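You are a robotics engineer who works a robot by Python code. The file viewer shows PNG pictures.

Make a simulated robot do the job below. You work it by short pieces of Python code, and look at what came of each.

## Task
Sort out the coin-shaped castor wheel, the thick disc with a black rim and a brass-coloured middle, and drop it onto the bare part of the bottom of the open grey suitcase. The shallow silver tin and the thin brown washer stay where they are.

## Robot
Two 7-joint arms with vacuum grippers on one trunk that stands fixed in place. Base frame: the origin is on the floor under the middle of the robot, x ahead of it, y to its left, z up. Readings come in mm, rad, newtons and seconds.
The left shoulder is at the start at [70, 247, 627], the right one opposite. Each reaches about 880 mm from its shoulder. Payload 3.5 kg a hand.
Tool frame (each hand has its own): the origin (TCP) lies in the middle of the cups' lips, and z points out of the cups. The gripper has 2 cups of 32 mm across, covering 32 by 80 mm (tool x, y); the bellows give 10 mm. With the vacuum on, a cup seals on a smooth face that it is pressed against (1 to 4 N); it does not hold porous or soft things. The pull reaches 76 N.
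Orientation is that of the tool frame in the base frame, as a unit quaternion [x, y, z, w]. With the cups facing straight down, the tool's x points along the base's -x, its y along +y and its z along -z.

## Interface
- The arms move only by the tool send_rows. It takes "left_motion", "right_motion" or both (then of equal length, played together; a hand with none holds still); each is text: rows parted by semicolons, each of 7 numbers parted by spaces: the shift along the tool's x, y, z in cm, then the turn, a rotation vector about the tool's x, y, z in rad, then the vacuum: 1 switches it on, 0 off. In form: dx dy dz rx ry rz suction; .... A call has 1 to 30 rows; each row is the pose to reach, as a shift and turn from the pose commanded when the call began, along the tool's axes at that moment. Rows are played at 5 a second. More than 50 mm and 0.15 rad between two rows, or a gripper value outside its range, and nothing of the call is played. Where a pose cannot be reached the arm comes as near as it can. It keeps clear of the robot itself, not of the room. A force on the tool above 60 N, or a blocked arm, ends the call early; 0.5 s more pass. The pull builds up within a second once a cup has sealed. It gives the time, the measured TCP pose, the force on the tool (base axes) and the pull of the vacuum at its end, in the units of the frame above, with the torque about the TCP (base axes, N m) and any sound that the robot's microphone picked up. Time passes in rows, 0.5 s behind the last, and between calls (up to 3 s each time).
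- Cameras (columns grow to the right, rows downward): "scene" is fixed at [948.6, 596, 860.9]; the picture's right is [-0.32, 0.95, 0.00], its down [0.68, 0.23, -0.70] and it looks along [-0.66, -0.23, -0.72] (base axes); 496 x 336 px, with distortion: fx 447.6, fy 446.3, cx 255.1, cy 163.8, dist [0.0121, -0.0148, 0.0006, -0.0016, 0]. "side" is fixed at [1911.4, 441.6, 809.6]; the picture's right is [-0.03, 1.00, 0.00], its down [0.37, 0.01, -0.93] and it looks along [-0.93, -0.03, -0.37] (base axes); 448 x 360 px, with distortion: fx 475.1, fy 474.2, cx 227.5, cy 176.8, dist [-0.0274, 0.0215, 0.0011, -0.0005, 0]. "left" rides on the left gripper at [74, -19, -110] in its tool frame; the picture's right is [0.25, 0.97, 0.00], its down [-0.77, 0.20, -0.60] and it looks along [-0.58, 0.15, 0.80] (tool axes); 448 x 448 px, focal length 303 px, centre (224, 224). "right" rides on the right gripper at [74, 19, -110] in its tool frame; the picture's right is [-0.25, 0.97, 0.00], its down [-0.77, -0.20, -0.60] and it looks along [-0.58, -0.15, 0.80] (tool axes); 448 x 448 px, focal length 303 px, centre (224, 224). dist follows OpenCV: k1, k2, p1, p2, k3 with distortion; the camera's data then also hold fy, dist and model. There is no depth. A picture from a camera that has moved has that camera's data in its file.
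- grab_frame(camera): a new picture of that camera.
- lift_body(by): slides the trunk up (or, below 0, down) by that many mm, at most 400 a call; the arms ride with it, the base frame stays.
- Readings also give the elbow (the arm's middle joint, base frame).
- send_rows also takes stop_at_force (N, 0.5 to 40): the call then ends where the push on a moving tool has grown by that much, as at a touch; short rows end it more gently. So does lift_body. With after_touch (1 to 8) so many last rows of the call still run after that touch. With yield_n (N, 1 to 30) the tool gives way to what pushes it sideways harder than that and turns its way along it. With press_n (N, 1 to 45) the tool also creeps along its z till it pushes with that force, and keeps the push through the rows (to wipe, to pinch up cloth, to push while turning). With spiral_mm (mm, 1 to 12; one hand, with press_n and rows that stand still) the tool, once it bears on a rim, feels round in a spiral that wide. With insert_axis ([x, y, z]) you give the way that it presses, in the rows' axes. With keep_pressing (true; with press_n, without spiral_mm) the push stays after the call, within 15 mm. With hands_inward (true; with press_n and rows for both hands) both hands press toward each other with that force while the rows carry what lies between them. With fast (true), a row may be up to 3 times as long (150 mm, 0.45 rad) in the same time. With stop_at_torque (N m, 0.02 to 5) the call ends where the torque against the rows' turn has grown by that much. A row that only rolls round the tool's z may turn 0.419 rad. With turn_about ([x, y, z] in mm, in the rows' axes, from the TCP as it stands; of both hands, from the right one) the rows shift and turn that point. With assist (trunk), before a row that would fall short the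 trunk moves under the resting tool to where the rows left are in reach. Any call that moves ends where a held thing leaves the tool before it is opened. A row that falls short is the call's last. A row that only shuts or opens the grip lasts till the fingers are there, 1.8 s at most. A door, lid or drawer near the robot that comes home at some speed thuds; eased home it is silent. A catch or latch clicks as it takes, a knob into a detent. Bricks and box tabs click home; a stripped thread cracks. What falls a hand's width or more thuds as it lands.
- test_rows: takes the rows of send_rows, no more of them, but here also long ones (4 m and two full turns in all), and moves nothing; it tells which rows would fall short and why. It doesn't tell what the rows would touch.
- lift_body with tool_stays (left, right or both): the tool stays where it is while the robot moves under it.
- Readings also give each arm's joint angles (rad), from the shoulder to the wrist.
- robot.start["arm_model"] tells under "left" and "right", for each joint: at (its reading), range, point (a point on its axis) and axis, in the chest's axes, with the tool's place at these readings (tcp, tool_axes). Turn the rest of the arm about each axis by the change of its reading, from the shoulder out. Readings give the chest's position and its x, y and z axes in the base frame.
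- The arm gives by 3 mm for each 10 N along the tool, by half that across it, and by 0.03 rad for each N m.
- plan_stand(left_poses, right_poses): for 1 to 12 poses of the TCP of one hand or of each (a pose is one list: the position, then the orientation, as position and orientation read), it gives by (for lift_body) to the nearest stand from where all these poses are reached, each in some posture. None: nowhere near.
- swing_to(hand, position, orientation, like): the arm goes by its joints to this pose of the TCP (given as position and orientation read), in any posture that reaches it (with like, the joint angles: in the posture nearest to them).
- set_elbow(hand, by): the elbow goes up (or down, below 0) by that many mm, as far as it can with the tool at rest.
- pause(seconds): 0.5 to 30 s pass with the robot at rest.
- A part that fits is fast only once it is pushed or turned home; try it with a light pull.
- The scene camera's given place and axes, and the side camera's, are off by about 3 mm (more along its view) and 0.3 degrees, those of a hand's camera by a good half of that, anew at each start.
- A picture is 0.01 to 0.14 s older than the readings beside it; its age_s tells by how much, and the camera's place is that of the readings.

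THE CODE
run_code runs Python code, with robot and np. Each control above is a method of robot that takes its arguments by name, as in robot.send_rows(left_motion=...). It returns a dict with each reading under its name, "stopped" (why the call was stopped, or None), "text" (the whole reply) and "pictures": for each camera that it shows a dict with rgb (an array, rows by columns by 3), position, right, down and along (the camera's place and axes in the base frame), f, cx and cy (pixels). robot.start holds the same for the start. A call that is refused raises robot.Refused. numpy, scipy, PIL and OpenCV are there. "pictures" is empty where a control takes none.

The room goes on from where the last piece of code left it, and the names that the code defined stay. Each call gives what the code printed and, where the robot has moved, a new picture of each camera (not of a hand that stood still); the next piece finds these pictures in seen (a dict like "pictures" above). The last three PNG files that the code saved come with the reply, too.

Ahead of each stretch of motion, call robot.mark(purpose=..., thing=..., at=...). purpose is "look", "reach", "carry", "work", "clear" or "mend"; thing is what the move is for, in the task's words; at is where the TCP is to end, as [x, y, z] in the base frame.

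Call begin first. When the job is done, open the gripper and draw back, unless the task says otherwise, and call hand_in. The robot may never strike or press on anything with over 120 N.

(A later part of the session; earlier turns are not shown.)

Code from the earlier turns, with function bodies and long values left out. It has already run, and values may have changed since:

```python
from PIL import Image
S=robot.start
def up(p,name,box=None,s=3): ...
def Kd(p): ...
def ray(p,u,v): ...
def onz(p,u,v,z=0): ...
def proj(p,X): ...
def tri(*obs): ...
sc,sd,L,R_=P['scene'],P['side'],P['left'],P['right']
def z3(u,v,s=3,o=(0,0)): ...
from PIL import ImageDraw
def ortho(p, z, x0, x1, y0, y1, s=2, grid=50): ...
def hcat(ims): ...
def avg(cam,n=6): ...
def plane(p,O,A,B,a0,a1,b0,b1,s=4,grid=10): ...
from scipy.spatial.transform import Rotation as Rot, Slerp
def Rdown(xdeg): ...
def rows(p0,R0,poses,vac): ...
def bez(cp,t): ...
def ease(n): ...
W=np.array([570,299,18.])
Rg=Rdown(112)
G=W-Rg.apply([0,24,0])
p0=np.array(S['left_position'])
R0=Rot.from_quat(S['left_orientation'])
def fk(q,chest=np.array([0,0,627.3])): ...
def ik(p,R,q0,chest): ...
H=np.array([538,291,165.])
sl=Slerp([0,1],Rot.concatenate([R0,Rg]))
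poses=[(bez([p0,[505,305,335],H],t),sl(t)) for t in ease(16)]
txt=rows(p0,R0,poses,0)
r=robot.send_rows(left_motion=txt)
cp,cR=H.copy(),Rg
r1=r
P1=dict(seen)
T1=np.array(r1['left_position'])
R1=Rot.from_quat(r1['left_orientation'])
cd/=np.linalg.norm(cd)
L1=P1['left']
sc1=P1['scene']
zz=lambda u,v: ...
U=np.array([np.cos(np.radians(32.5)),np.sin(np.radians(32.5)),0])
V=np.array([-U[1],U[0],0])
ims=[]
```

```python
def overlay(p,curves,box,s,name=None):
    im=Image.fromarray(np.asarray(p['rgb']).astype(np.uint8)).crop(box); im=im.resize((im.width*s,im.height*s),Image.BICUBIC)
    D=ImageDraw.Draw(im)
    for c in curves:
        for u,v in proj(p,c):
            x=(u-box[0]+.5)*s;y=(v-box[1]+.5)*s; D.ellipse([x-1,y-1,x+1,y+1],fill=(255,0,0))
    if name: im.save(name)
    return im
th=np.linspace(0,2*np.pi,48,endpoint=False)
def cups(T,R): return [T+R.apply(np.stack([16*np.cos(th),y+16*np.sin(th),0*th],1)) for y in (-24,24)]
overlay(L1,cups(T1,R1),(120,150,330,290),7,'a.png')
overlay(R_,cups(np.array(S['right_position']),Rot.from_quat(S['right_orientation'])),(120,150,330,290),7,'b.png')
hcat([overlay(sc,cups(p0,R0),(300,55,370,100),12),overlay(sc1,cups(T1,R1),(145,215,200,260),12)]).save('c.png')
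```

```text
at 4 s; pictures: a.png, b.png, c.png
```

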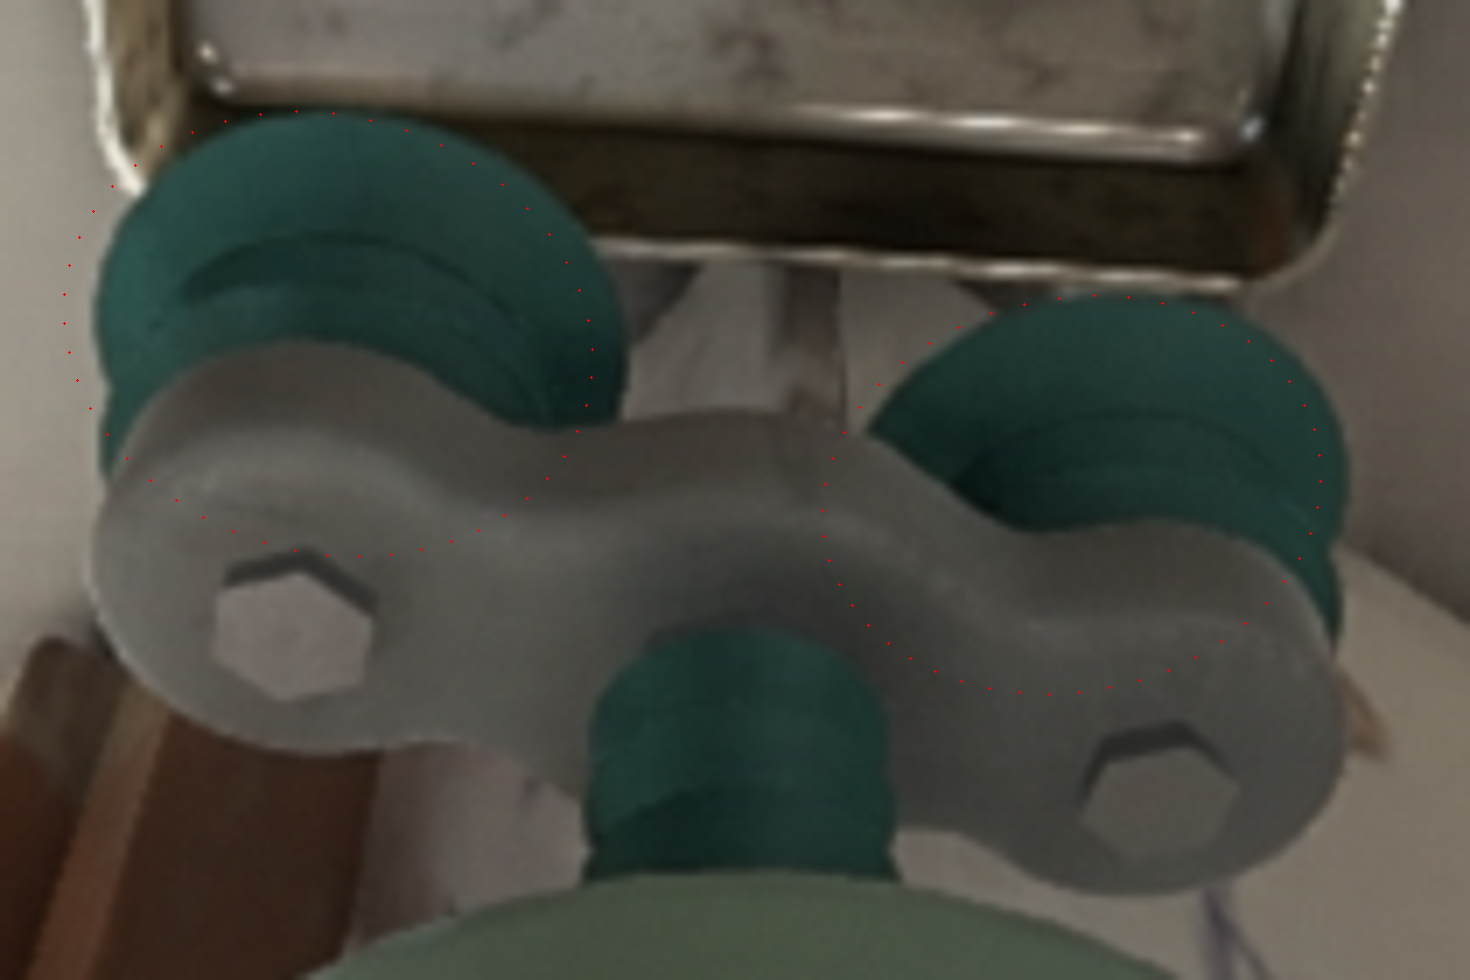

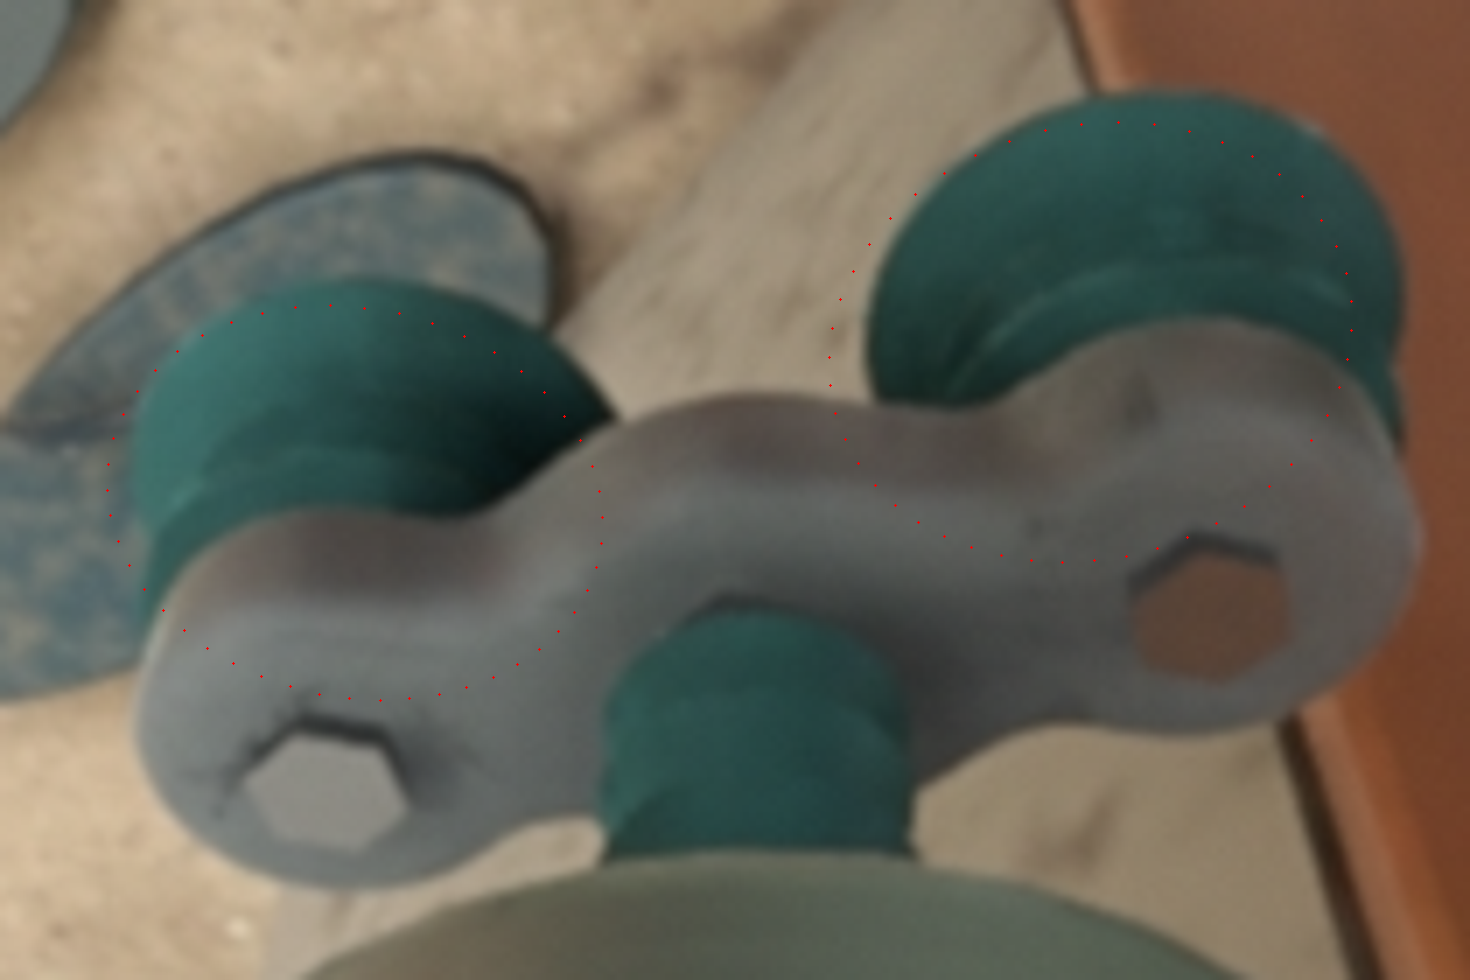

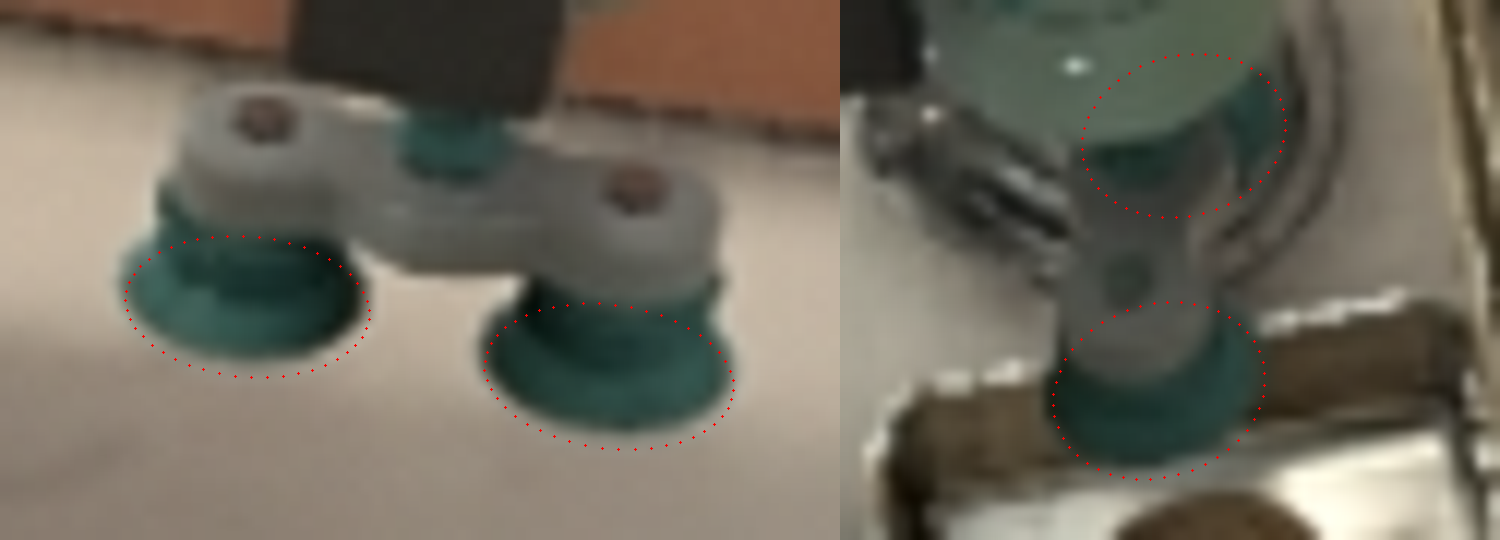

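```python
W=np.array([570.5,299.7,15.])
Rg2=Rdown(103)
G=W-Rg2.apply([0,24,0]);print(G)
Pre=np.array([G[0]+.8,G[1],34.])
sl=Slerp([0,1],Rot.concatenate([cR,Rg2]))
poses=[(bez([cp,[Pre[0],Pre[1],115],[Pre[0],Pre[1],75],Pre],t),sl(min(1,t*1.5))) for t in ease(9)]
robot.mark(purpose='reach',thing='castor wheel',at=G.round().tolist())
r=robot.send_rows(left_motion=rows(cp,cR,poses,0));print(r['text'])
cp,cR=Pre.copy(),Rg2
T2=np.array(r['left_position']);R2=Rot.from_quat(r['left_orientation']);print('cup',T2+R2.apply([0,24,0]))
g=lambda c:robot.grab_frame(camera=c)['pictures'][c]
s2=g('scene');d2=g('side')
up(s2,'a.png',(105,150,245,330),7);up(d2,'b.png',(155,140,255,270),9)
```

```text
[547.115 294.301  15.   ]
clock: 5.9
left_position: [547.2, 294.2, 34.3]
left_orientation: [0.622, 0.783, -0.002, -0.001]
left_contact_force: [-0.2, -0.2, -0.4]
left_ft_torque: [-0.03, 0.01, -0.02]
left_pull: 0.0
left_joint angles: [1.377, 0.01, -0.183, 1.058, -0.19, -0.312, -1.26]
left_elbow: [413.6, 254.8, 527.7]
right_position: [459.0, 1.8, 355.1]
right_orientation: [0.0, 1.0, -0.001, -0.001]
right_contact_force: [0.8, 0.8, -0.3]
right_ft_torque: [-0.01, -0.05, 0.01]
right_pull: 0.2
right_joint angles: [2.065, -0.056, 0.897, 1.799, 0.792, -0.339, 0.248]
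right_elbow: [391.8, -202.0, 778.8]
left joints allow a turn about the tool's z of: [3.316, -6.109]
trunk travel left (down, up): [-123.0, 717.0]
chest position: [-0.1, -0.3, 627.3]
chest axes: [[1.0, 0.0, -0.0001], [0.0, 1.0, 0.0], [0.0001, 0.0, 1.0]]
cup [570.578 299.629  34.195]
at 6 s; pictures: scene, left, side, a.png, b.png
```

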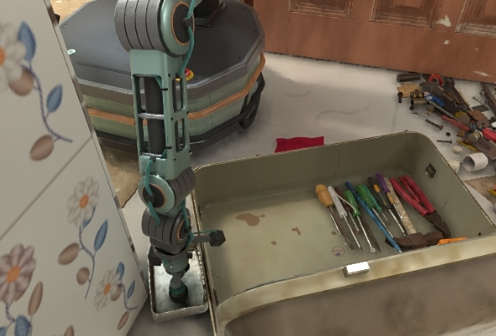

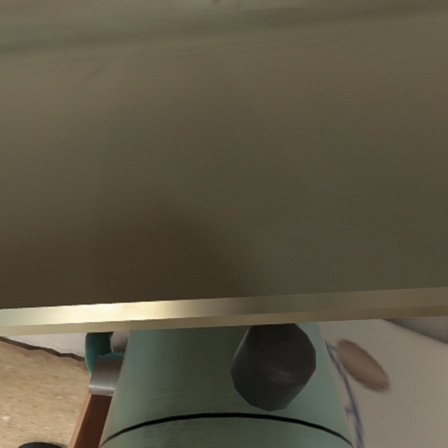

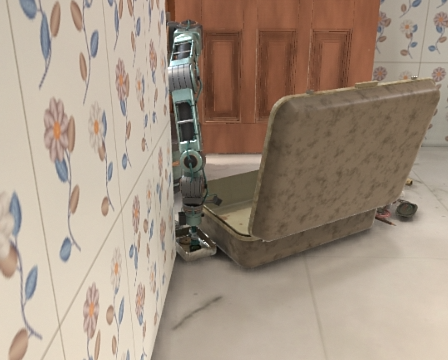

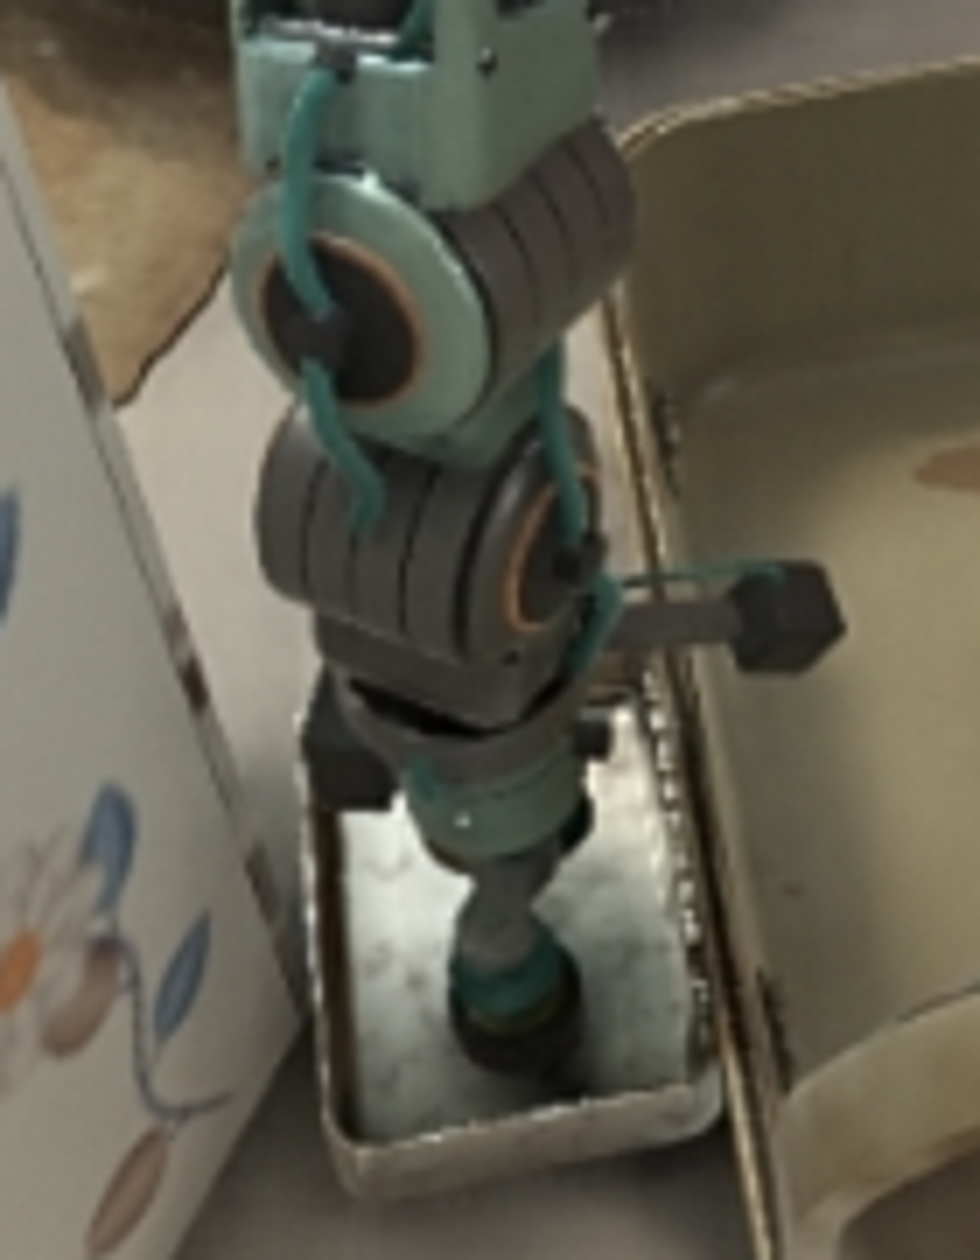

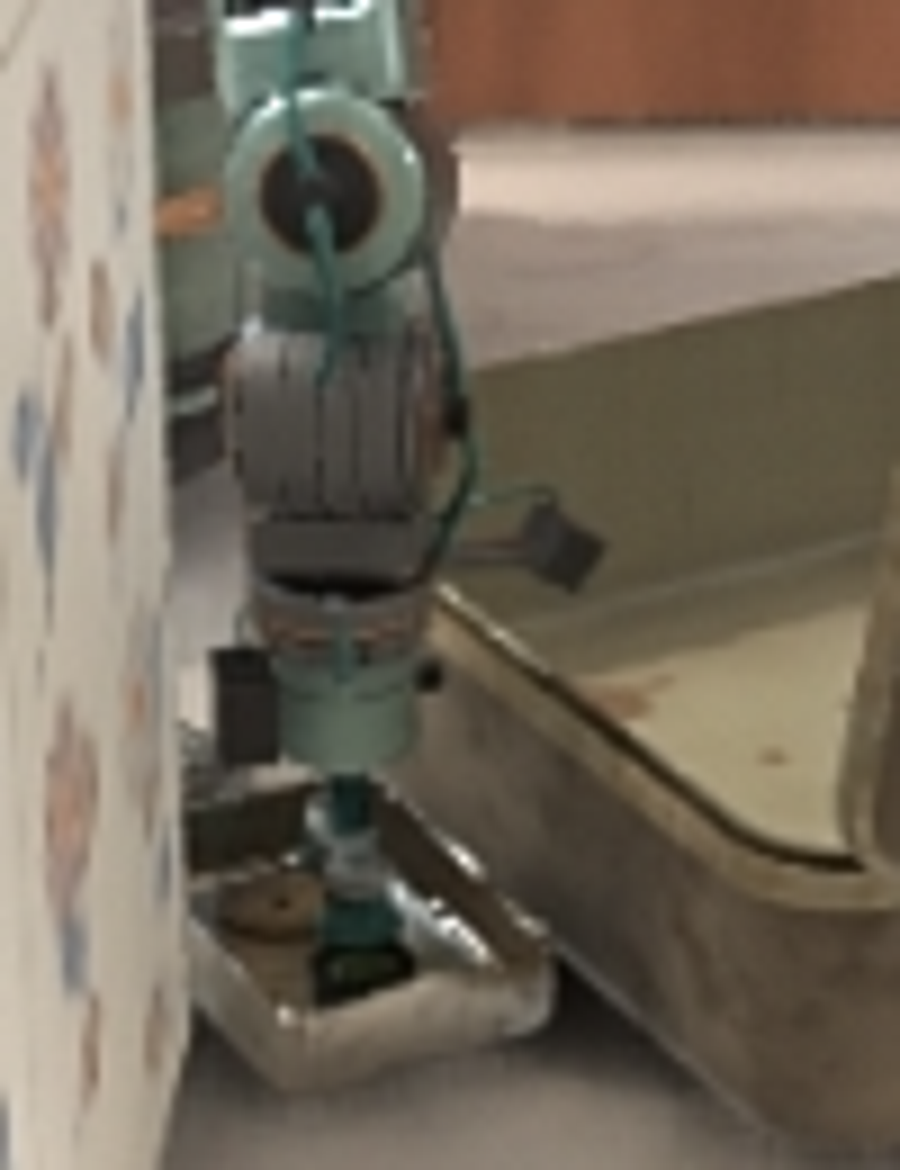

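```python
zs=[29,24,20,17.5,16,15,14,13,12,11,10]
r=robot.send_rows(left_motion=rows(cp,cR,[([cp[0],cp[1],z],cR) for z in zs],[0,0,0]+[1]*8),stop_at_force=3.0);print(r['text'])
r3=r
```

```text
clock: 7.5
left_position: [547.1, 294.2, 16.9]
left_orientation: [0.621, 0.784, 0.008, 0.006]
left_contact_force: [-0.6, -0.8, -0.1]
left_ft_torque: [0.21, -0.74, 0.13]
left_pull: 37.8
left_joint angles: [1.326, 0.012, -0.182, 1.005, -0.18, -0.293, -1.251]
left_elbow: [408.9, 258.0, 511.0]
right_position: [459.0, 1.8, 355.1]
right_orientation: [0.0, 1.0, -0.001, -0.001]
right_contact_force: [-0.2, -0.5, -0.6]
right_ft_torque: [0.04, 0.0, -0.01]
right_pull: 0.1
right_joint angles: [2.065, -0.056, 0.897, 1.799, 0.792, -0.339, 0.248]
right_elbow: [391.8, -202.0, 778.8]
left joints allow a turn about the tool's z of: [3.491, -6.109]
trunk travel left (down, up): [-123.0, 717.0]
chest position: [-0.1, -0.3, 627.3]
chest axes: [[1.0, 0.0, -0.0001], [0.0, 1.0, 0.0], [0.0001, 0.0, 1.0]]
stopped in row 6 (left hand): the force on the tool changed by as much as was asked; the commanded pose now lies on the row's line, as far along as the tool got
at 8 s; pictures: scene, left, side
```

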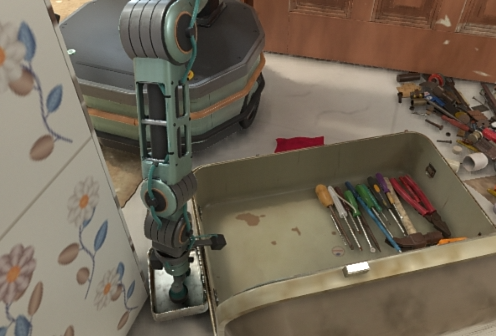

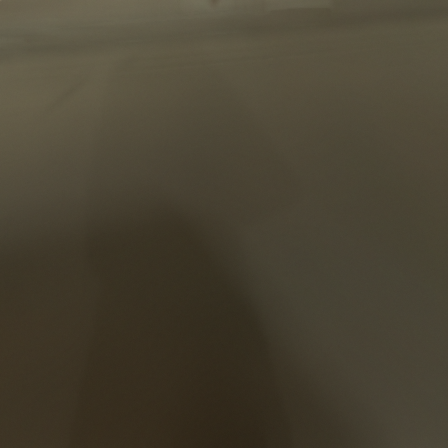

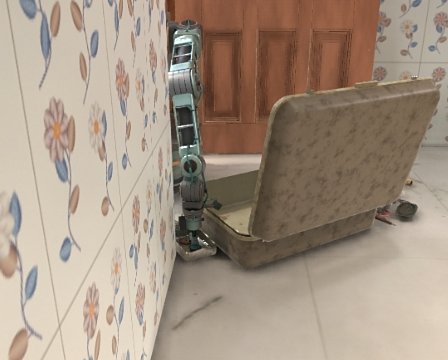

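```python
s3=seen['scene'];d3=seen['side']
def crop(p,box,s): 
    im=Image.fromarray(np.clip(255*(np.asarray(p['rgb'],float)/255)**.65,0,255).astype(np.uint8)).crop(box); return im.resize((im.width*s,im.height*s),Image.BICUBIC)
hcat([crop(p,(140,230,220,330),7) for p in (sc,s2,s3)]).save('a.png')
hcat([crop(p,(168,190,228,265),10) for p in (sd,d2,d3)]).save('b.png')
T3=np.array(r3['left_position']);R3=Rot.from_quat(r3['left_orientation']);print(T3+R3.apply([0,24,0]),T3+R3.apply([0,-24,0]),(cR.inv()*R3).as_rotvec())
```

```text
[570.458 299.694  17.38 ] [523.742 288.706  16.42 ] [-0.02   0.001 -0.004]
at 8 s; pictures: a.png, b.png
```

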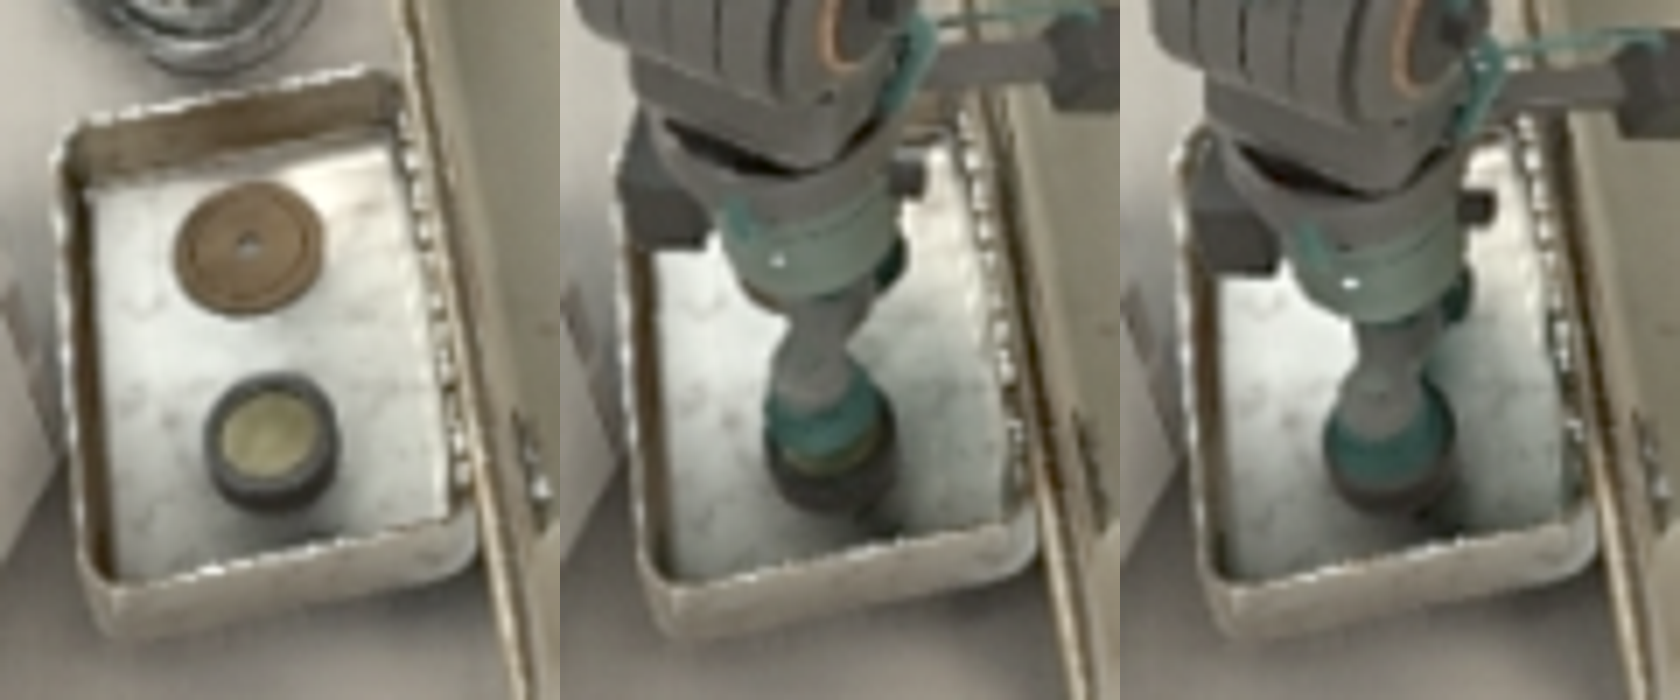

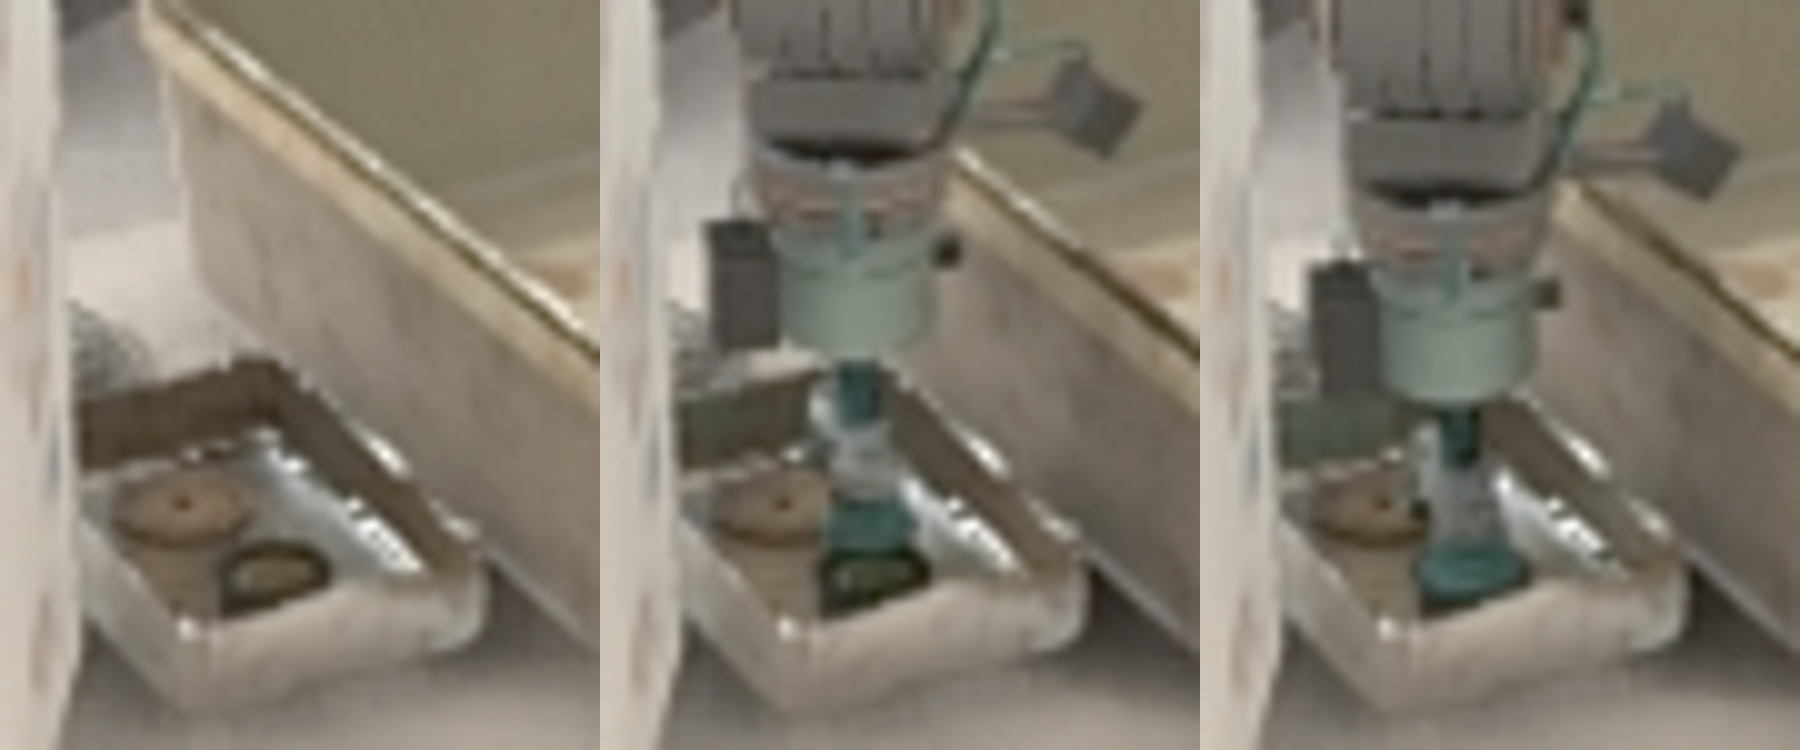

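```python
cp=np.array([cp[0],cp[1],16.3])
Up=np.array([540,296,178.])
poses=[(bez([cp,[cp[0],cp[1],70],[cp[0],cp[1],125],Up],t),cR) for t in ease(10)]
robot.mark(purpose='carry',thing='castor wheel',at=[392,457,25])
r=robot.send_rows(left_motion=rows(cp,cR,poses,1));print(r['text'])
r4=r
if not r['stopped']: cp=Up.copy()
s4=g('scene');d4=g('side');l4=g('left')
hcat([crop(s4,(130,190,230,330),7),crop(d4,(160,160,240,270),9)]).save('a.png');up(l4,'b.png',(80,40,380,300),4)
```

```text
clock: 10.0
left_position: [538.7, 295.7, 181.1]
left_orientation: [0.624, 0.782, 0.003, 0.005]
left_contact_force: [0.1, -1.1, -0.3]
left_ft_torque: [0.15, -0.78, 0.13]
left_pull: 37.9
left_joint angles: [1.799, -0.044, -0.236, 1.552, -0.244, -0.236, -1.295]
left_elbow: [425.5, 235.9, 677.7]
right_position: [459.0, 1.8, 355.0]
right_orientation: [0.0, 1.0, -0.001, -0.001]
right_contact_force: [0.3, 0.5, 0.2]
right_ft_torque: [0.02, 0.04, 0.0]
right_pull: 0.0
right_joint angles: [2.065, -0.056, 0.897, 1.799, 0.792, -0.339, 0.248]
right_elbow: [391.8, -202.0, 778.8]
left joints allow a turn about the tool's z of: [2.094, -5.061]
trunk travel left (down, up): [-123.0, 717.0]
chest position: [-0.1, -0.2, 627.3]
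chest axes: [[1.0, 0.0, -0.0002], [0.0, 1.0, -0.0001], [0.0002, 0.0001, 1.0]]
at 10 s; pictures: scene, left, side, a.png, b.png
```

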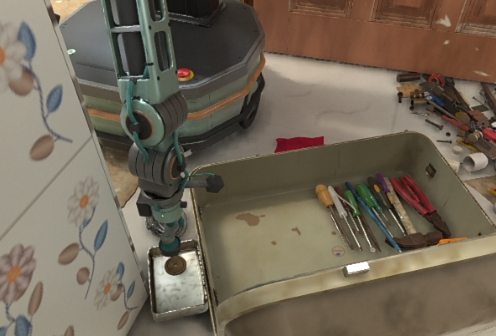

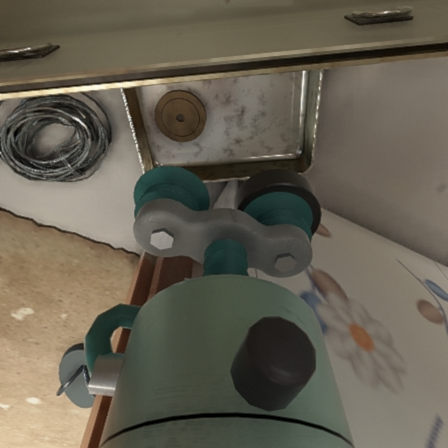

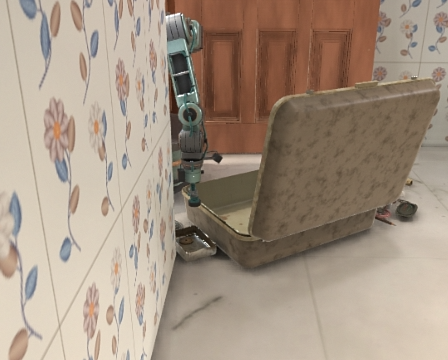

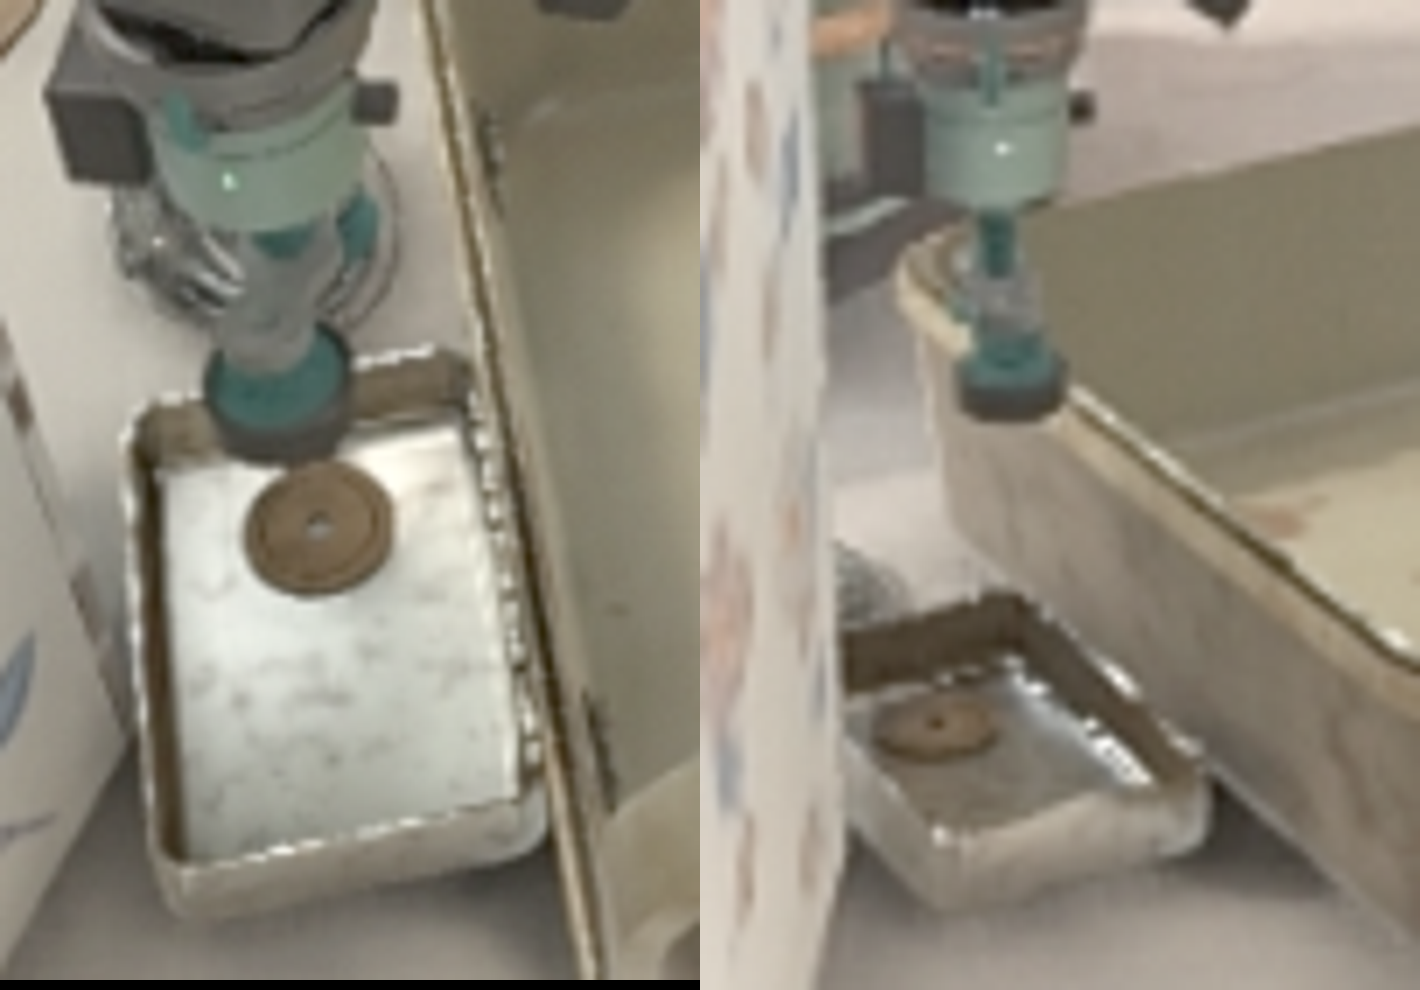

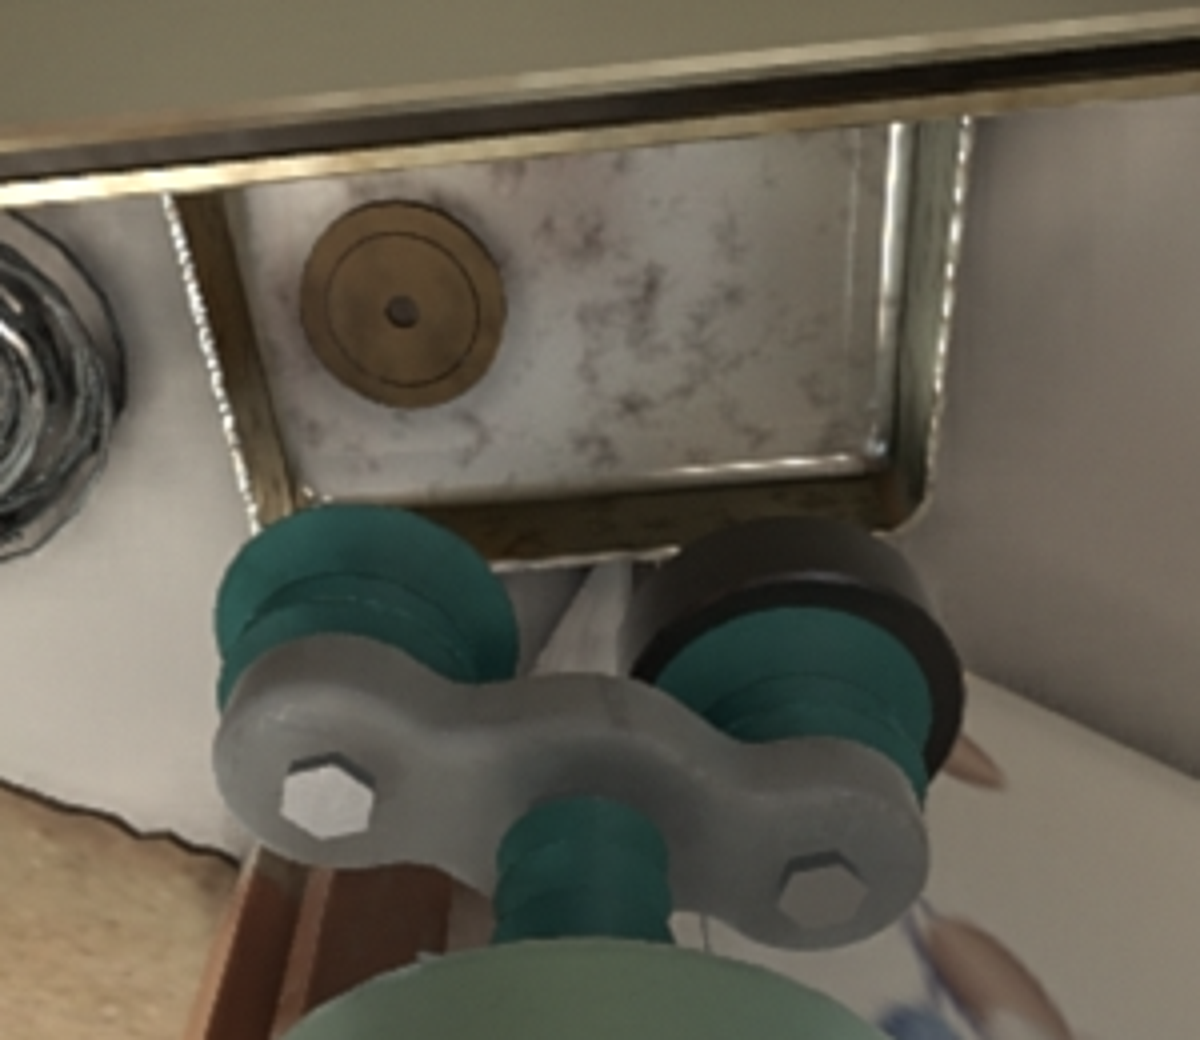

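```python
cp=np.array([539.6,295.8,180.5])
D=np.array([389,450,26.])
poses=[(bez([cp,[440,398,205],[D[0],D[1],165],D],t),cR) for t in ease(16)]
for p,_ in poses: print(p.round(), round((p-[570,299,0])@V))
txt=rows(cp,cR,poses,1)
t=robot.test_rows(left_motion=txt)['text'];print(t)
if 'every row' in t:
    robot.mark(purpose='carry',thing='castor wheel',at=D.tolist())
    r=robot.send_rows(left_motion=txt);print(r['text']);r5=r
    if not r['stopped']: cp=D.copy()
    l5=g('left');s5=g('scene');up(l5,'a.png',None,2);up(s5,'b.png',(200,150,380,310),6)
```

```text
[536. 299. 181.] 18
[527. 309. 183.] 31
[513. 323. 186.] 51
[496. 340. 187.] 74
[478. 359. 187.] 100
[460. 378. 183.] 126
[442. 395. 176.] 150
[427. 411. 165.] 172
[414. 424. 149.] 189
[404. 434. 129.] 203
[397. 442. 107.] 213
[393. 446.  84.] 219
[390. 449.  62.] 223
[389. 450.  43.] 224
[389. 450.  31.] 225
[389. 450.  26.] 225
every row is in reach
clock: 13.6
left_position: [387.5, 450.9, 25.1]
left_orientation: [0.623, 0.782, -0.002, 0.0]
left_contact_force: [0.1, -0.2, -0.4]
left_ft_torque: [0.15, -0.74, 0.14]
left_pull: 37.1
left_joint angles: [1.375, 0.283, -0.326, 1.433, -0.377, 0.058, -1.583]
left_elbow: [401.0, 353.6, 532.8]
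right_position: [459.0, 1.8, 355.1]
right_orientation: [0.0, 1.0, 0.0, -0.001]
right_contact_force: [0.4, 0.1, 0.2]
right_ft_torque: [-0.01, 0.0, 0.01]
right_pull: 0.0
right_joint angles: [2.065, -0.056, 0.897, 1.799, 0.792, -0.339, 0.248]
right_elbow: [391.8, -202.0, 778.8]
left joints allow a turn about the tool's z of: [2.618, -5.585]
trunk travel left (down, up): [-123.0, 717.0]
chest position: [-0.2, -0.3, 627.3]
chest axes: [[1.0, 0.0, -0.0001], [0.0, 1.0, 0.0], [0.0001, 0.0, 1.0]]
at 14 s; pictures: scene, left, side, a.png, b.png
```

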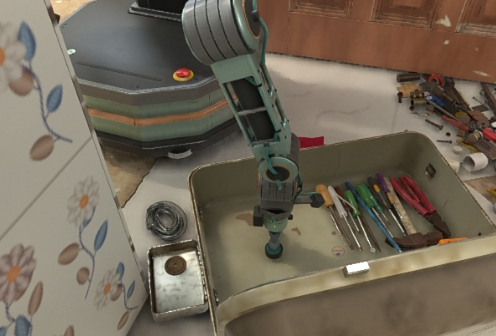

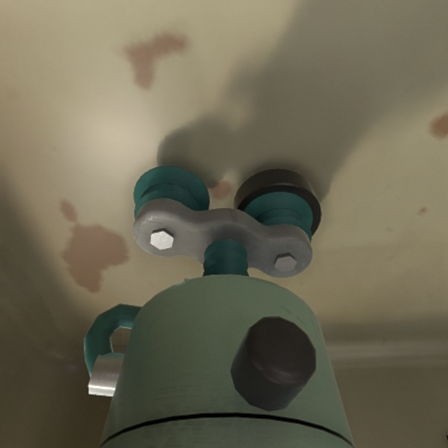

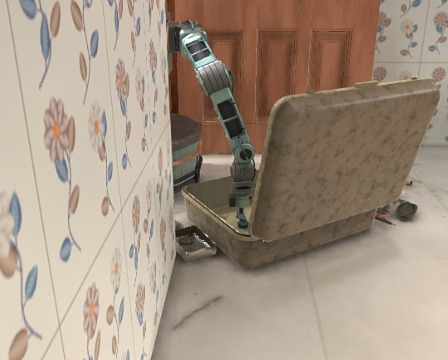

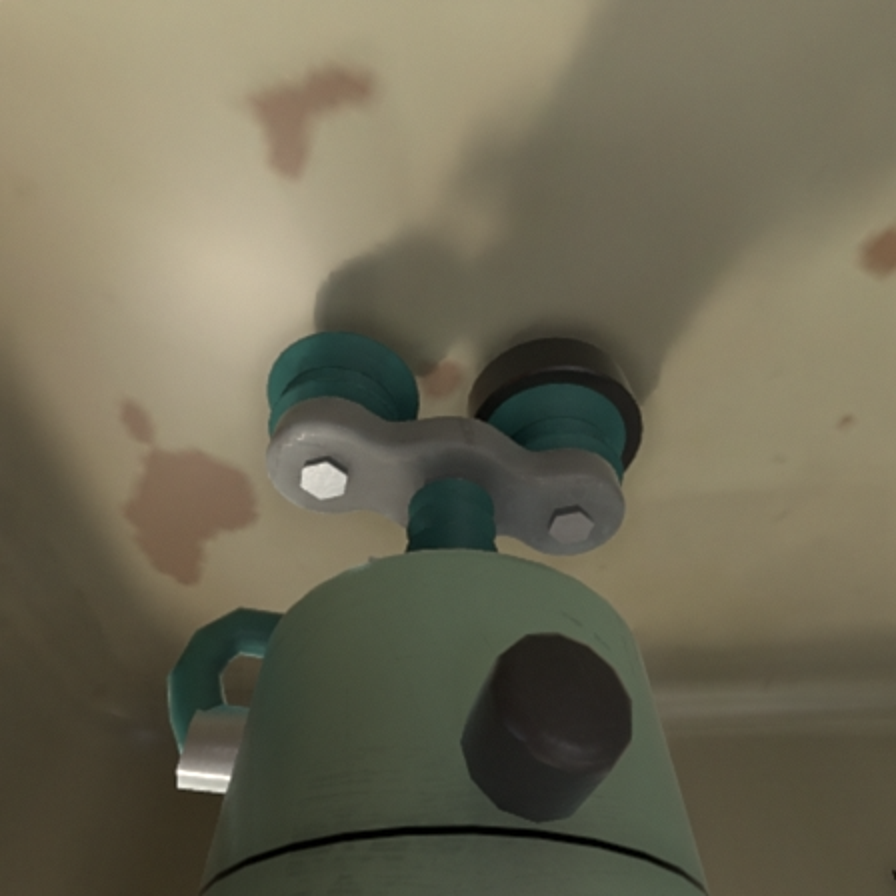

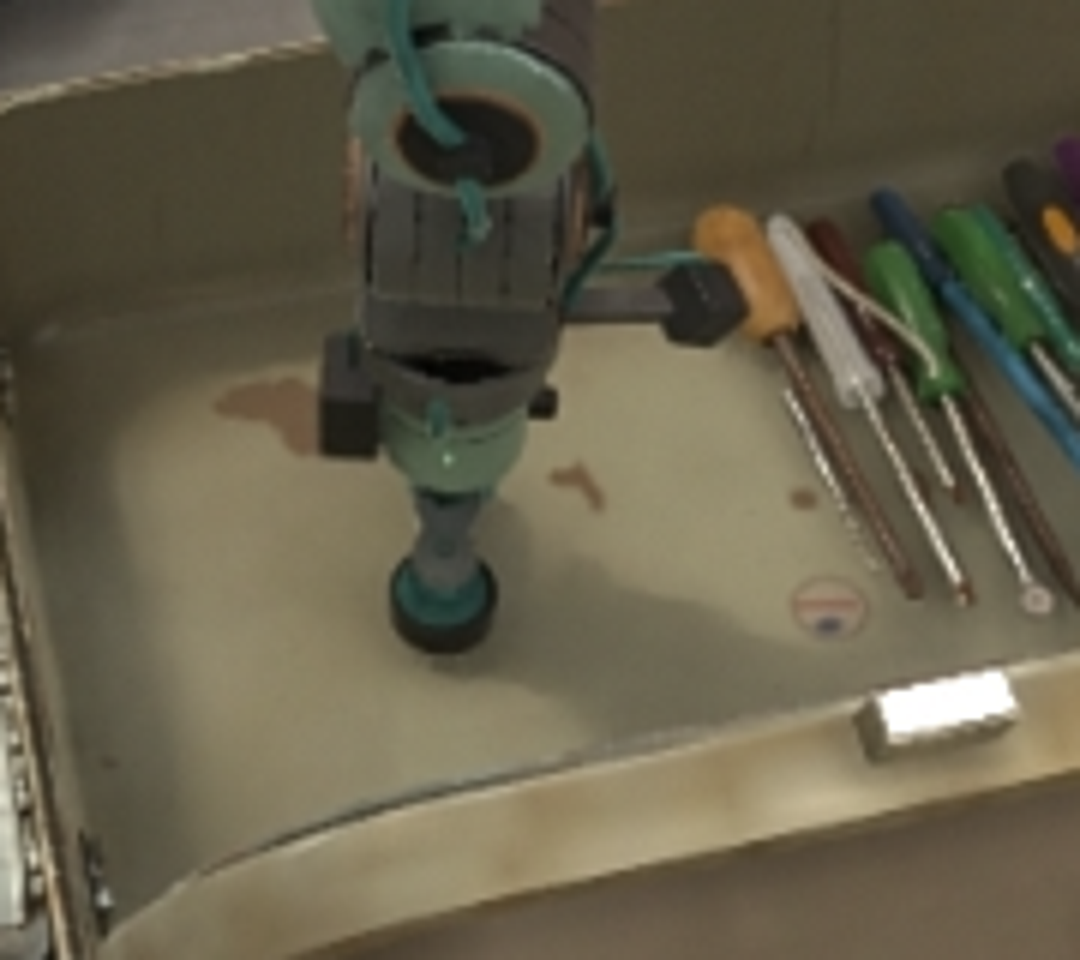

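```python
print('bottom',tri((l5,*z3(440,379,2)),(sc,*z3(822,729))))
E=np.array([375,450,270.])
poses=[(cp,cR)]*4+[(bez([cp,[cp[0],cp[1],150],E],t),cR) for t in ease(10)]
robot.mark(purpose='clear',thing='castor wheel',at=E.tolist())
r=robot.send_rows(left_motion=rows(cp,cR,poses,0));print(r['text'])
s6=g('scene');l6=g('left')
up(s6,'a.png',None,3);up(l6,'b.png',None,2)
Image.fromarray(np.clip(3*np.abs(np.asarray(s6['rgb'],float)-np.asarray(sc['rgb'],float)),0,255).astype(np.uint8)).resize((992,672)).save('c.png')
```

```text
bottom (array([385.8, 448.5,   7.4]), [1.1, 1.1])
clock: 17.0
left_position: [372.3, 449.5, 270.2]
left_orientation: [0.623, 0.782, -0.001, 0.001]
left_contact_force: [0.3, 0.3, 0.4]
left_ft_torque: [0.0, 0.04, 0.01]
left_pull: 0.1
left_joint angles: [2.058, 0.192, -0.616, 2.079, -0.454, -0.026, -1.805]
left_elbow: [388.2, 334.4, 764.8]
right_position: [459.0, 1.8, 355.1]
right_orientation: [0.0, 1.0, -0.001, -0.001]
right_contact_force: [-0.1, -0.7, -0.1]
right_ft_torque: [0.01, 0.03, 0.02]
right_pull: 0.0
right_joint angles: [2.066, -0.058, 0.895, 1.799, 0.791, -0.34, 0.25]
right_elbow: [391.8, -202.0, 778.8]
left joints allow a turn about the tool's z of: [1.222, -5.061]
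trunk travel left (down, up): [-123.0, 717.0]
chest position: [0.9, 1.2, 626.5]
chest axes: [[1.0, 0.0, -0.0001], [0.0, 1.0, 0.0], [0.0001, 0.0, 1.0]]
at 17 s; pictures: scene, left, side, a.png, b.png, c.png
```

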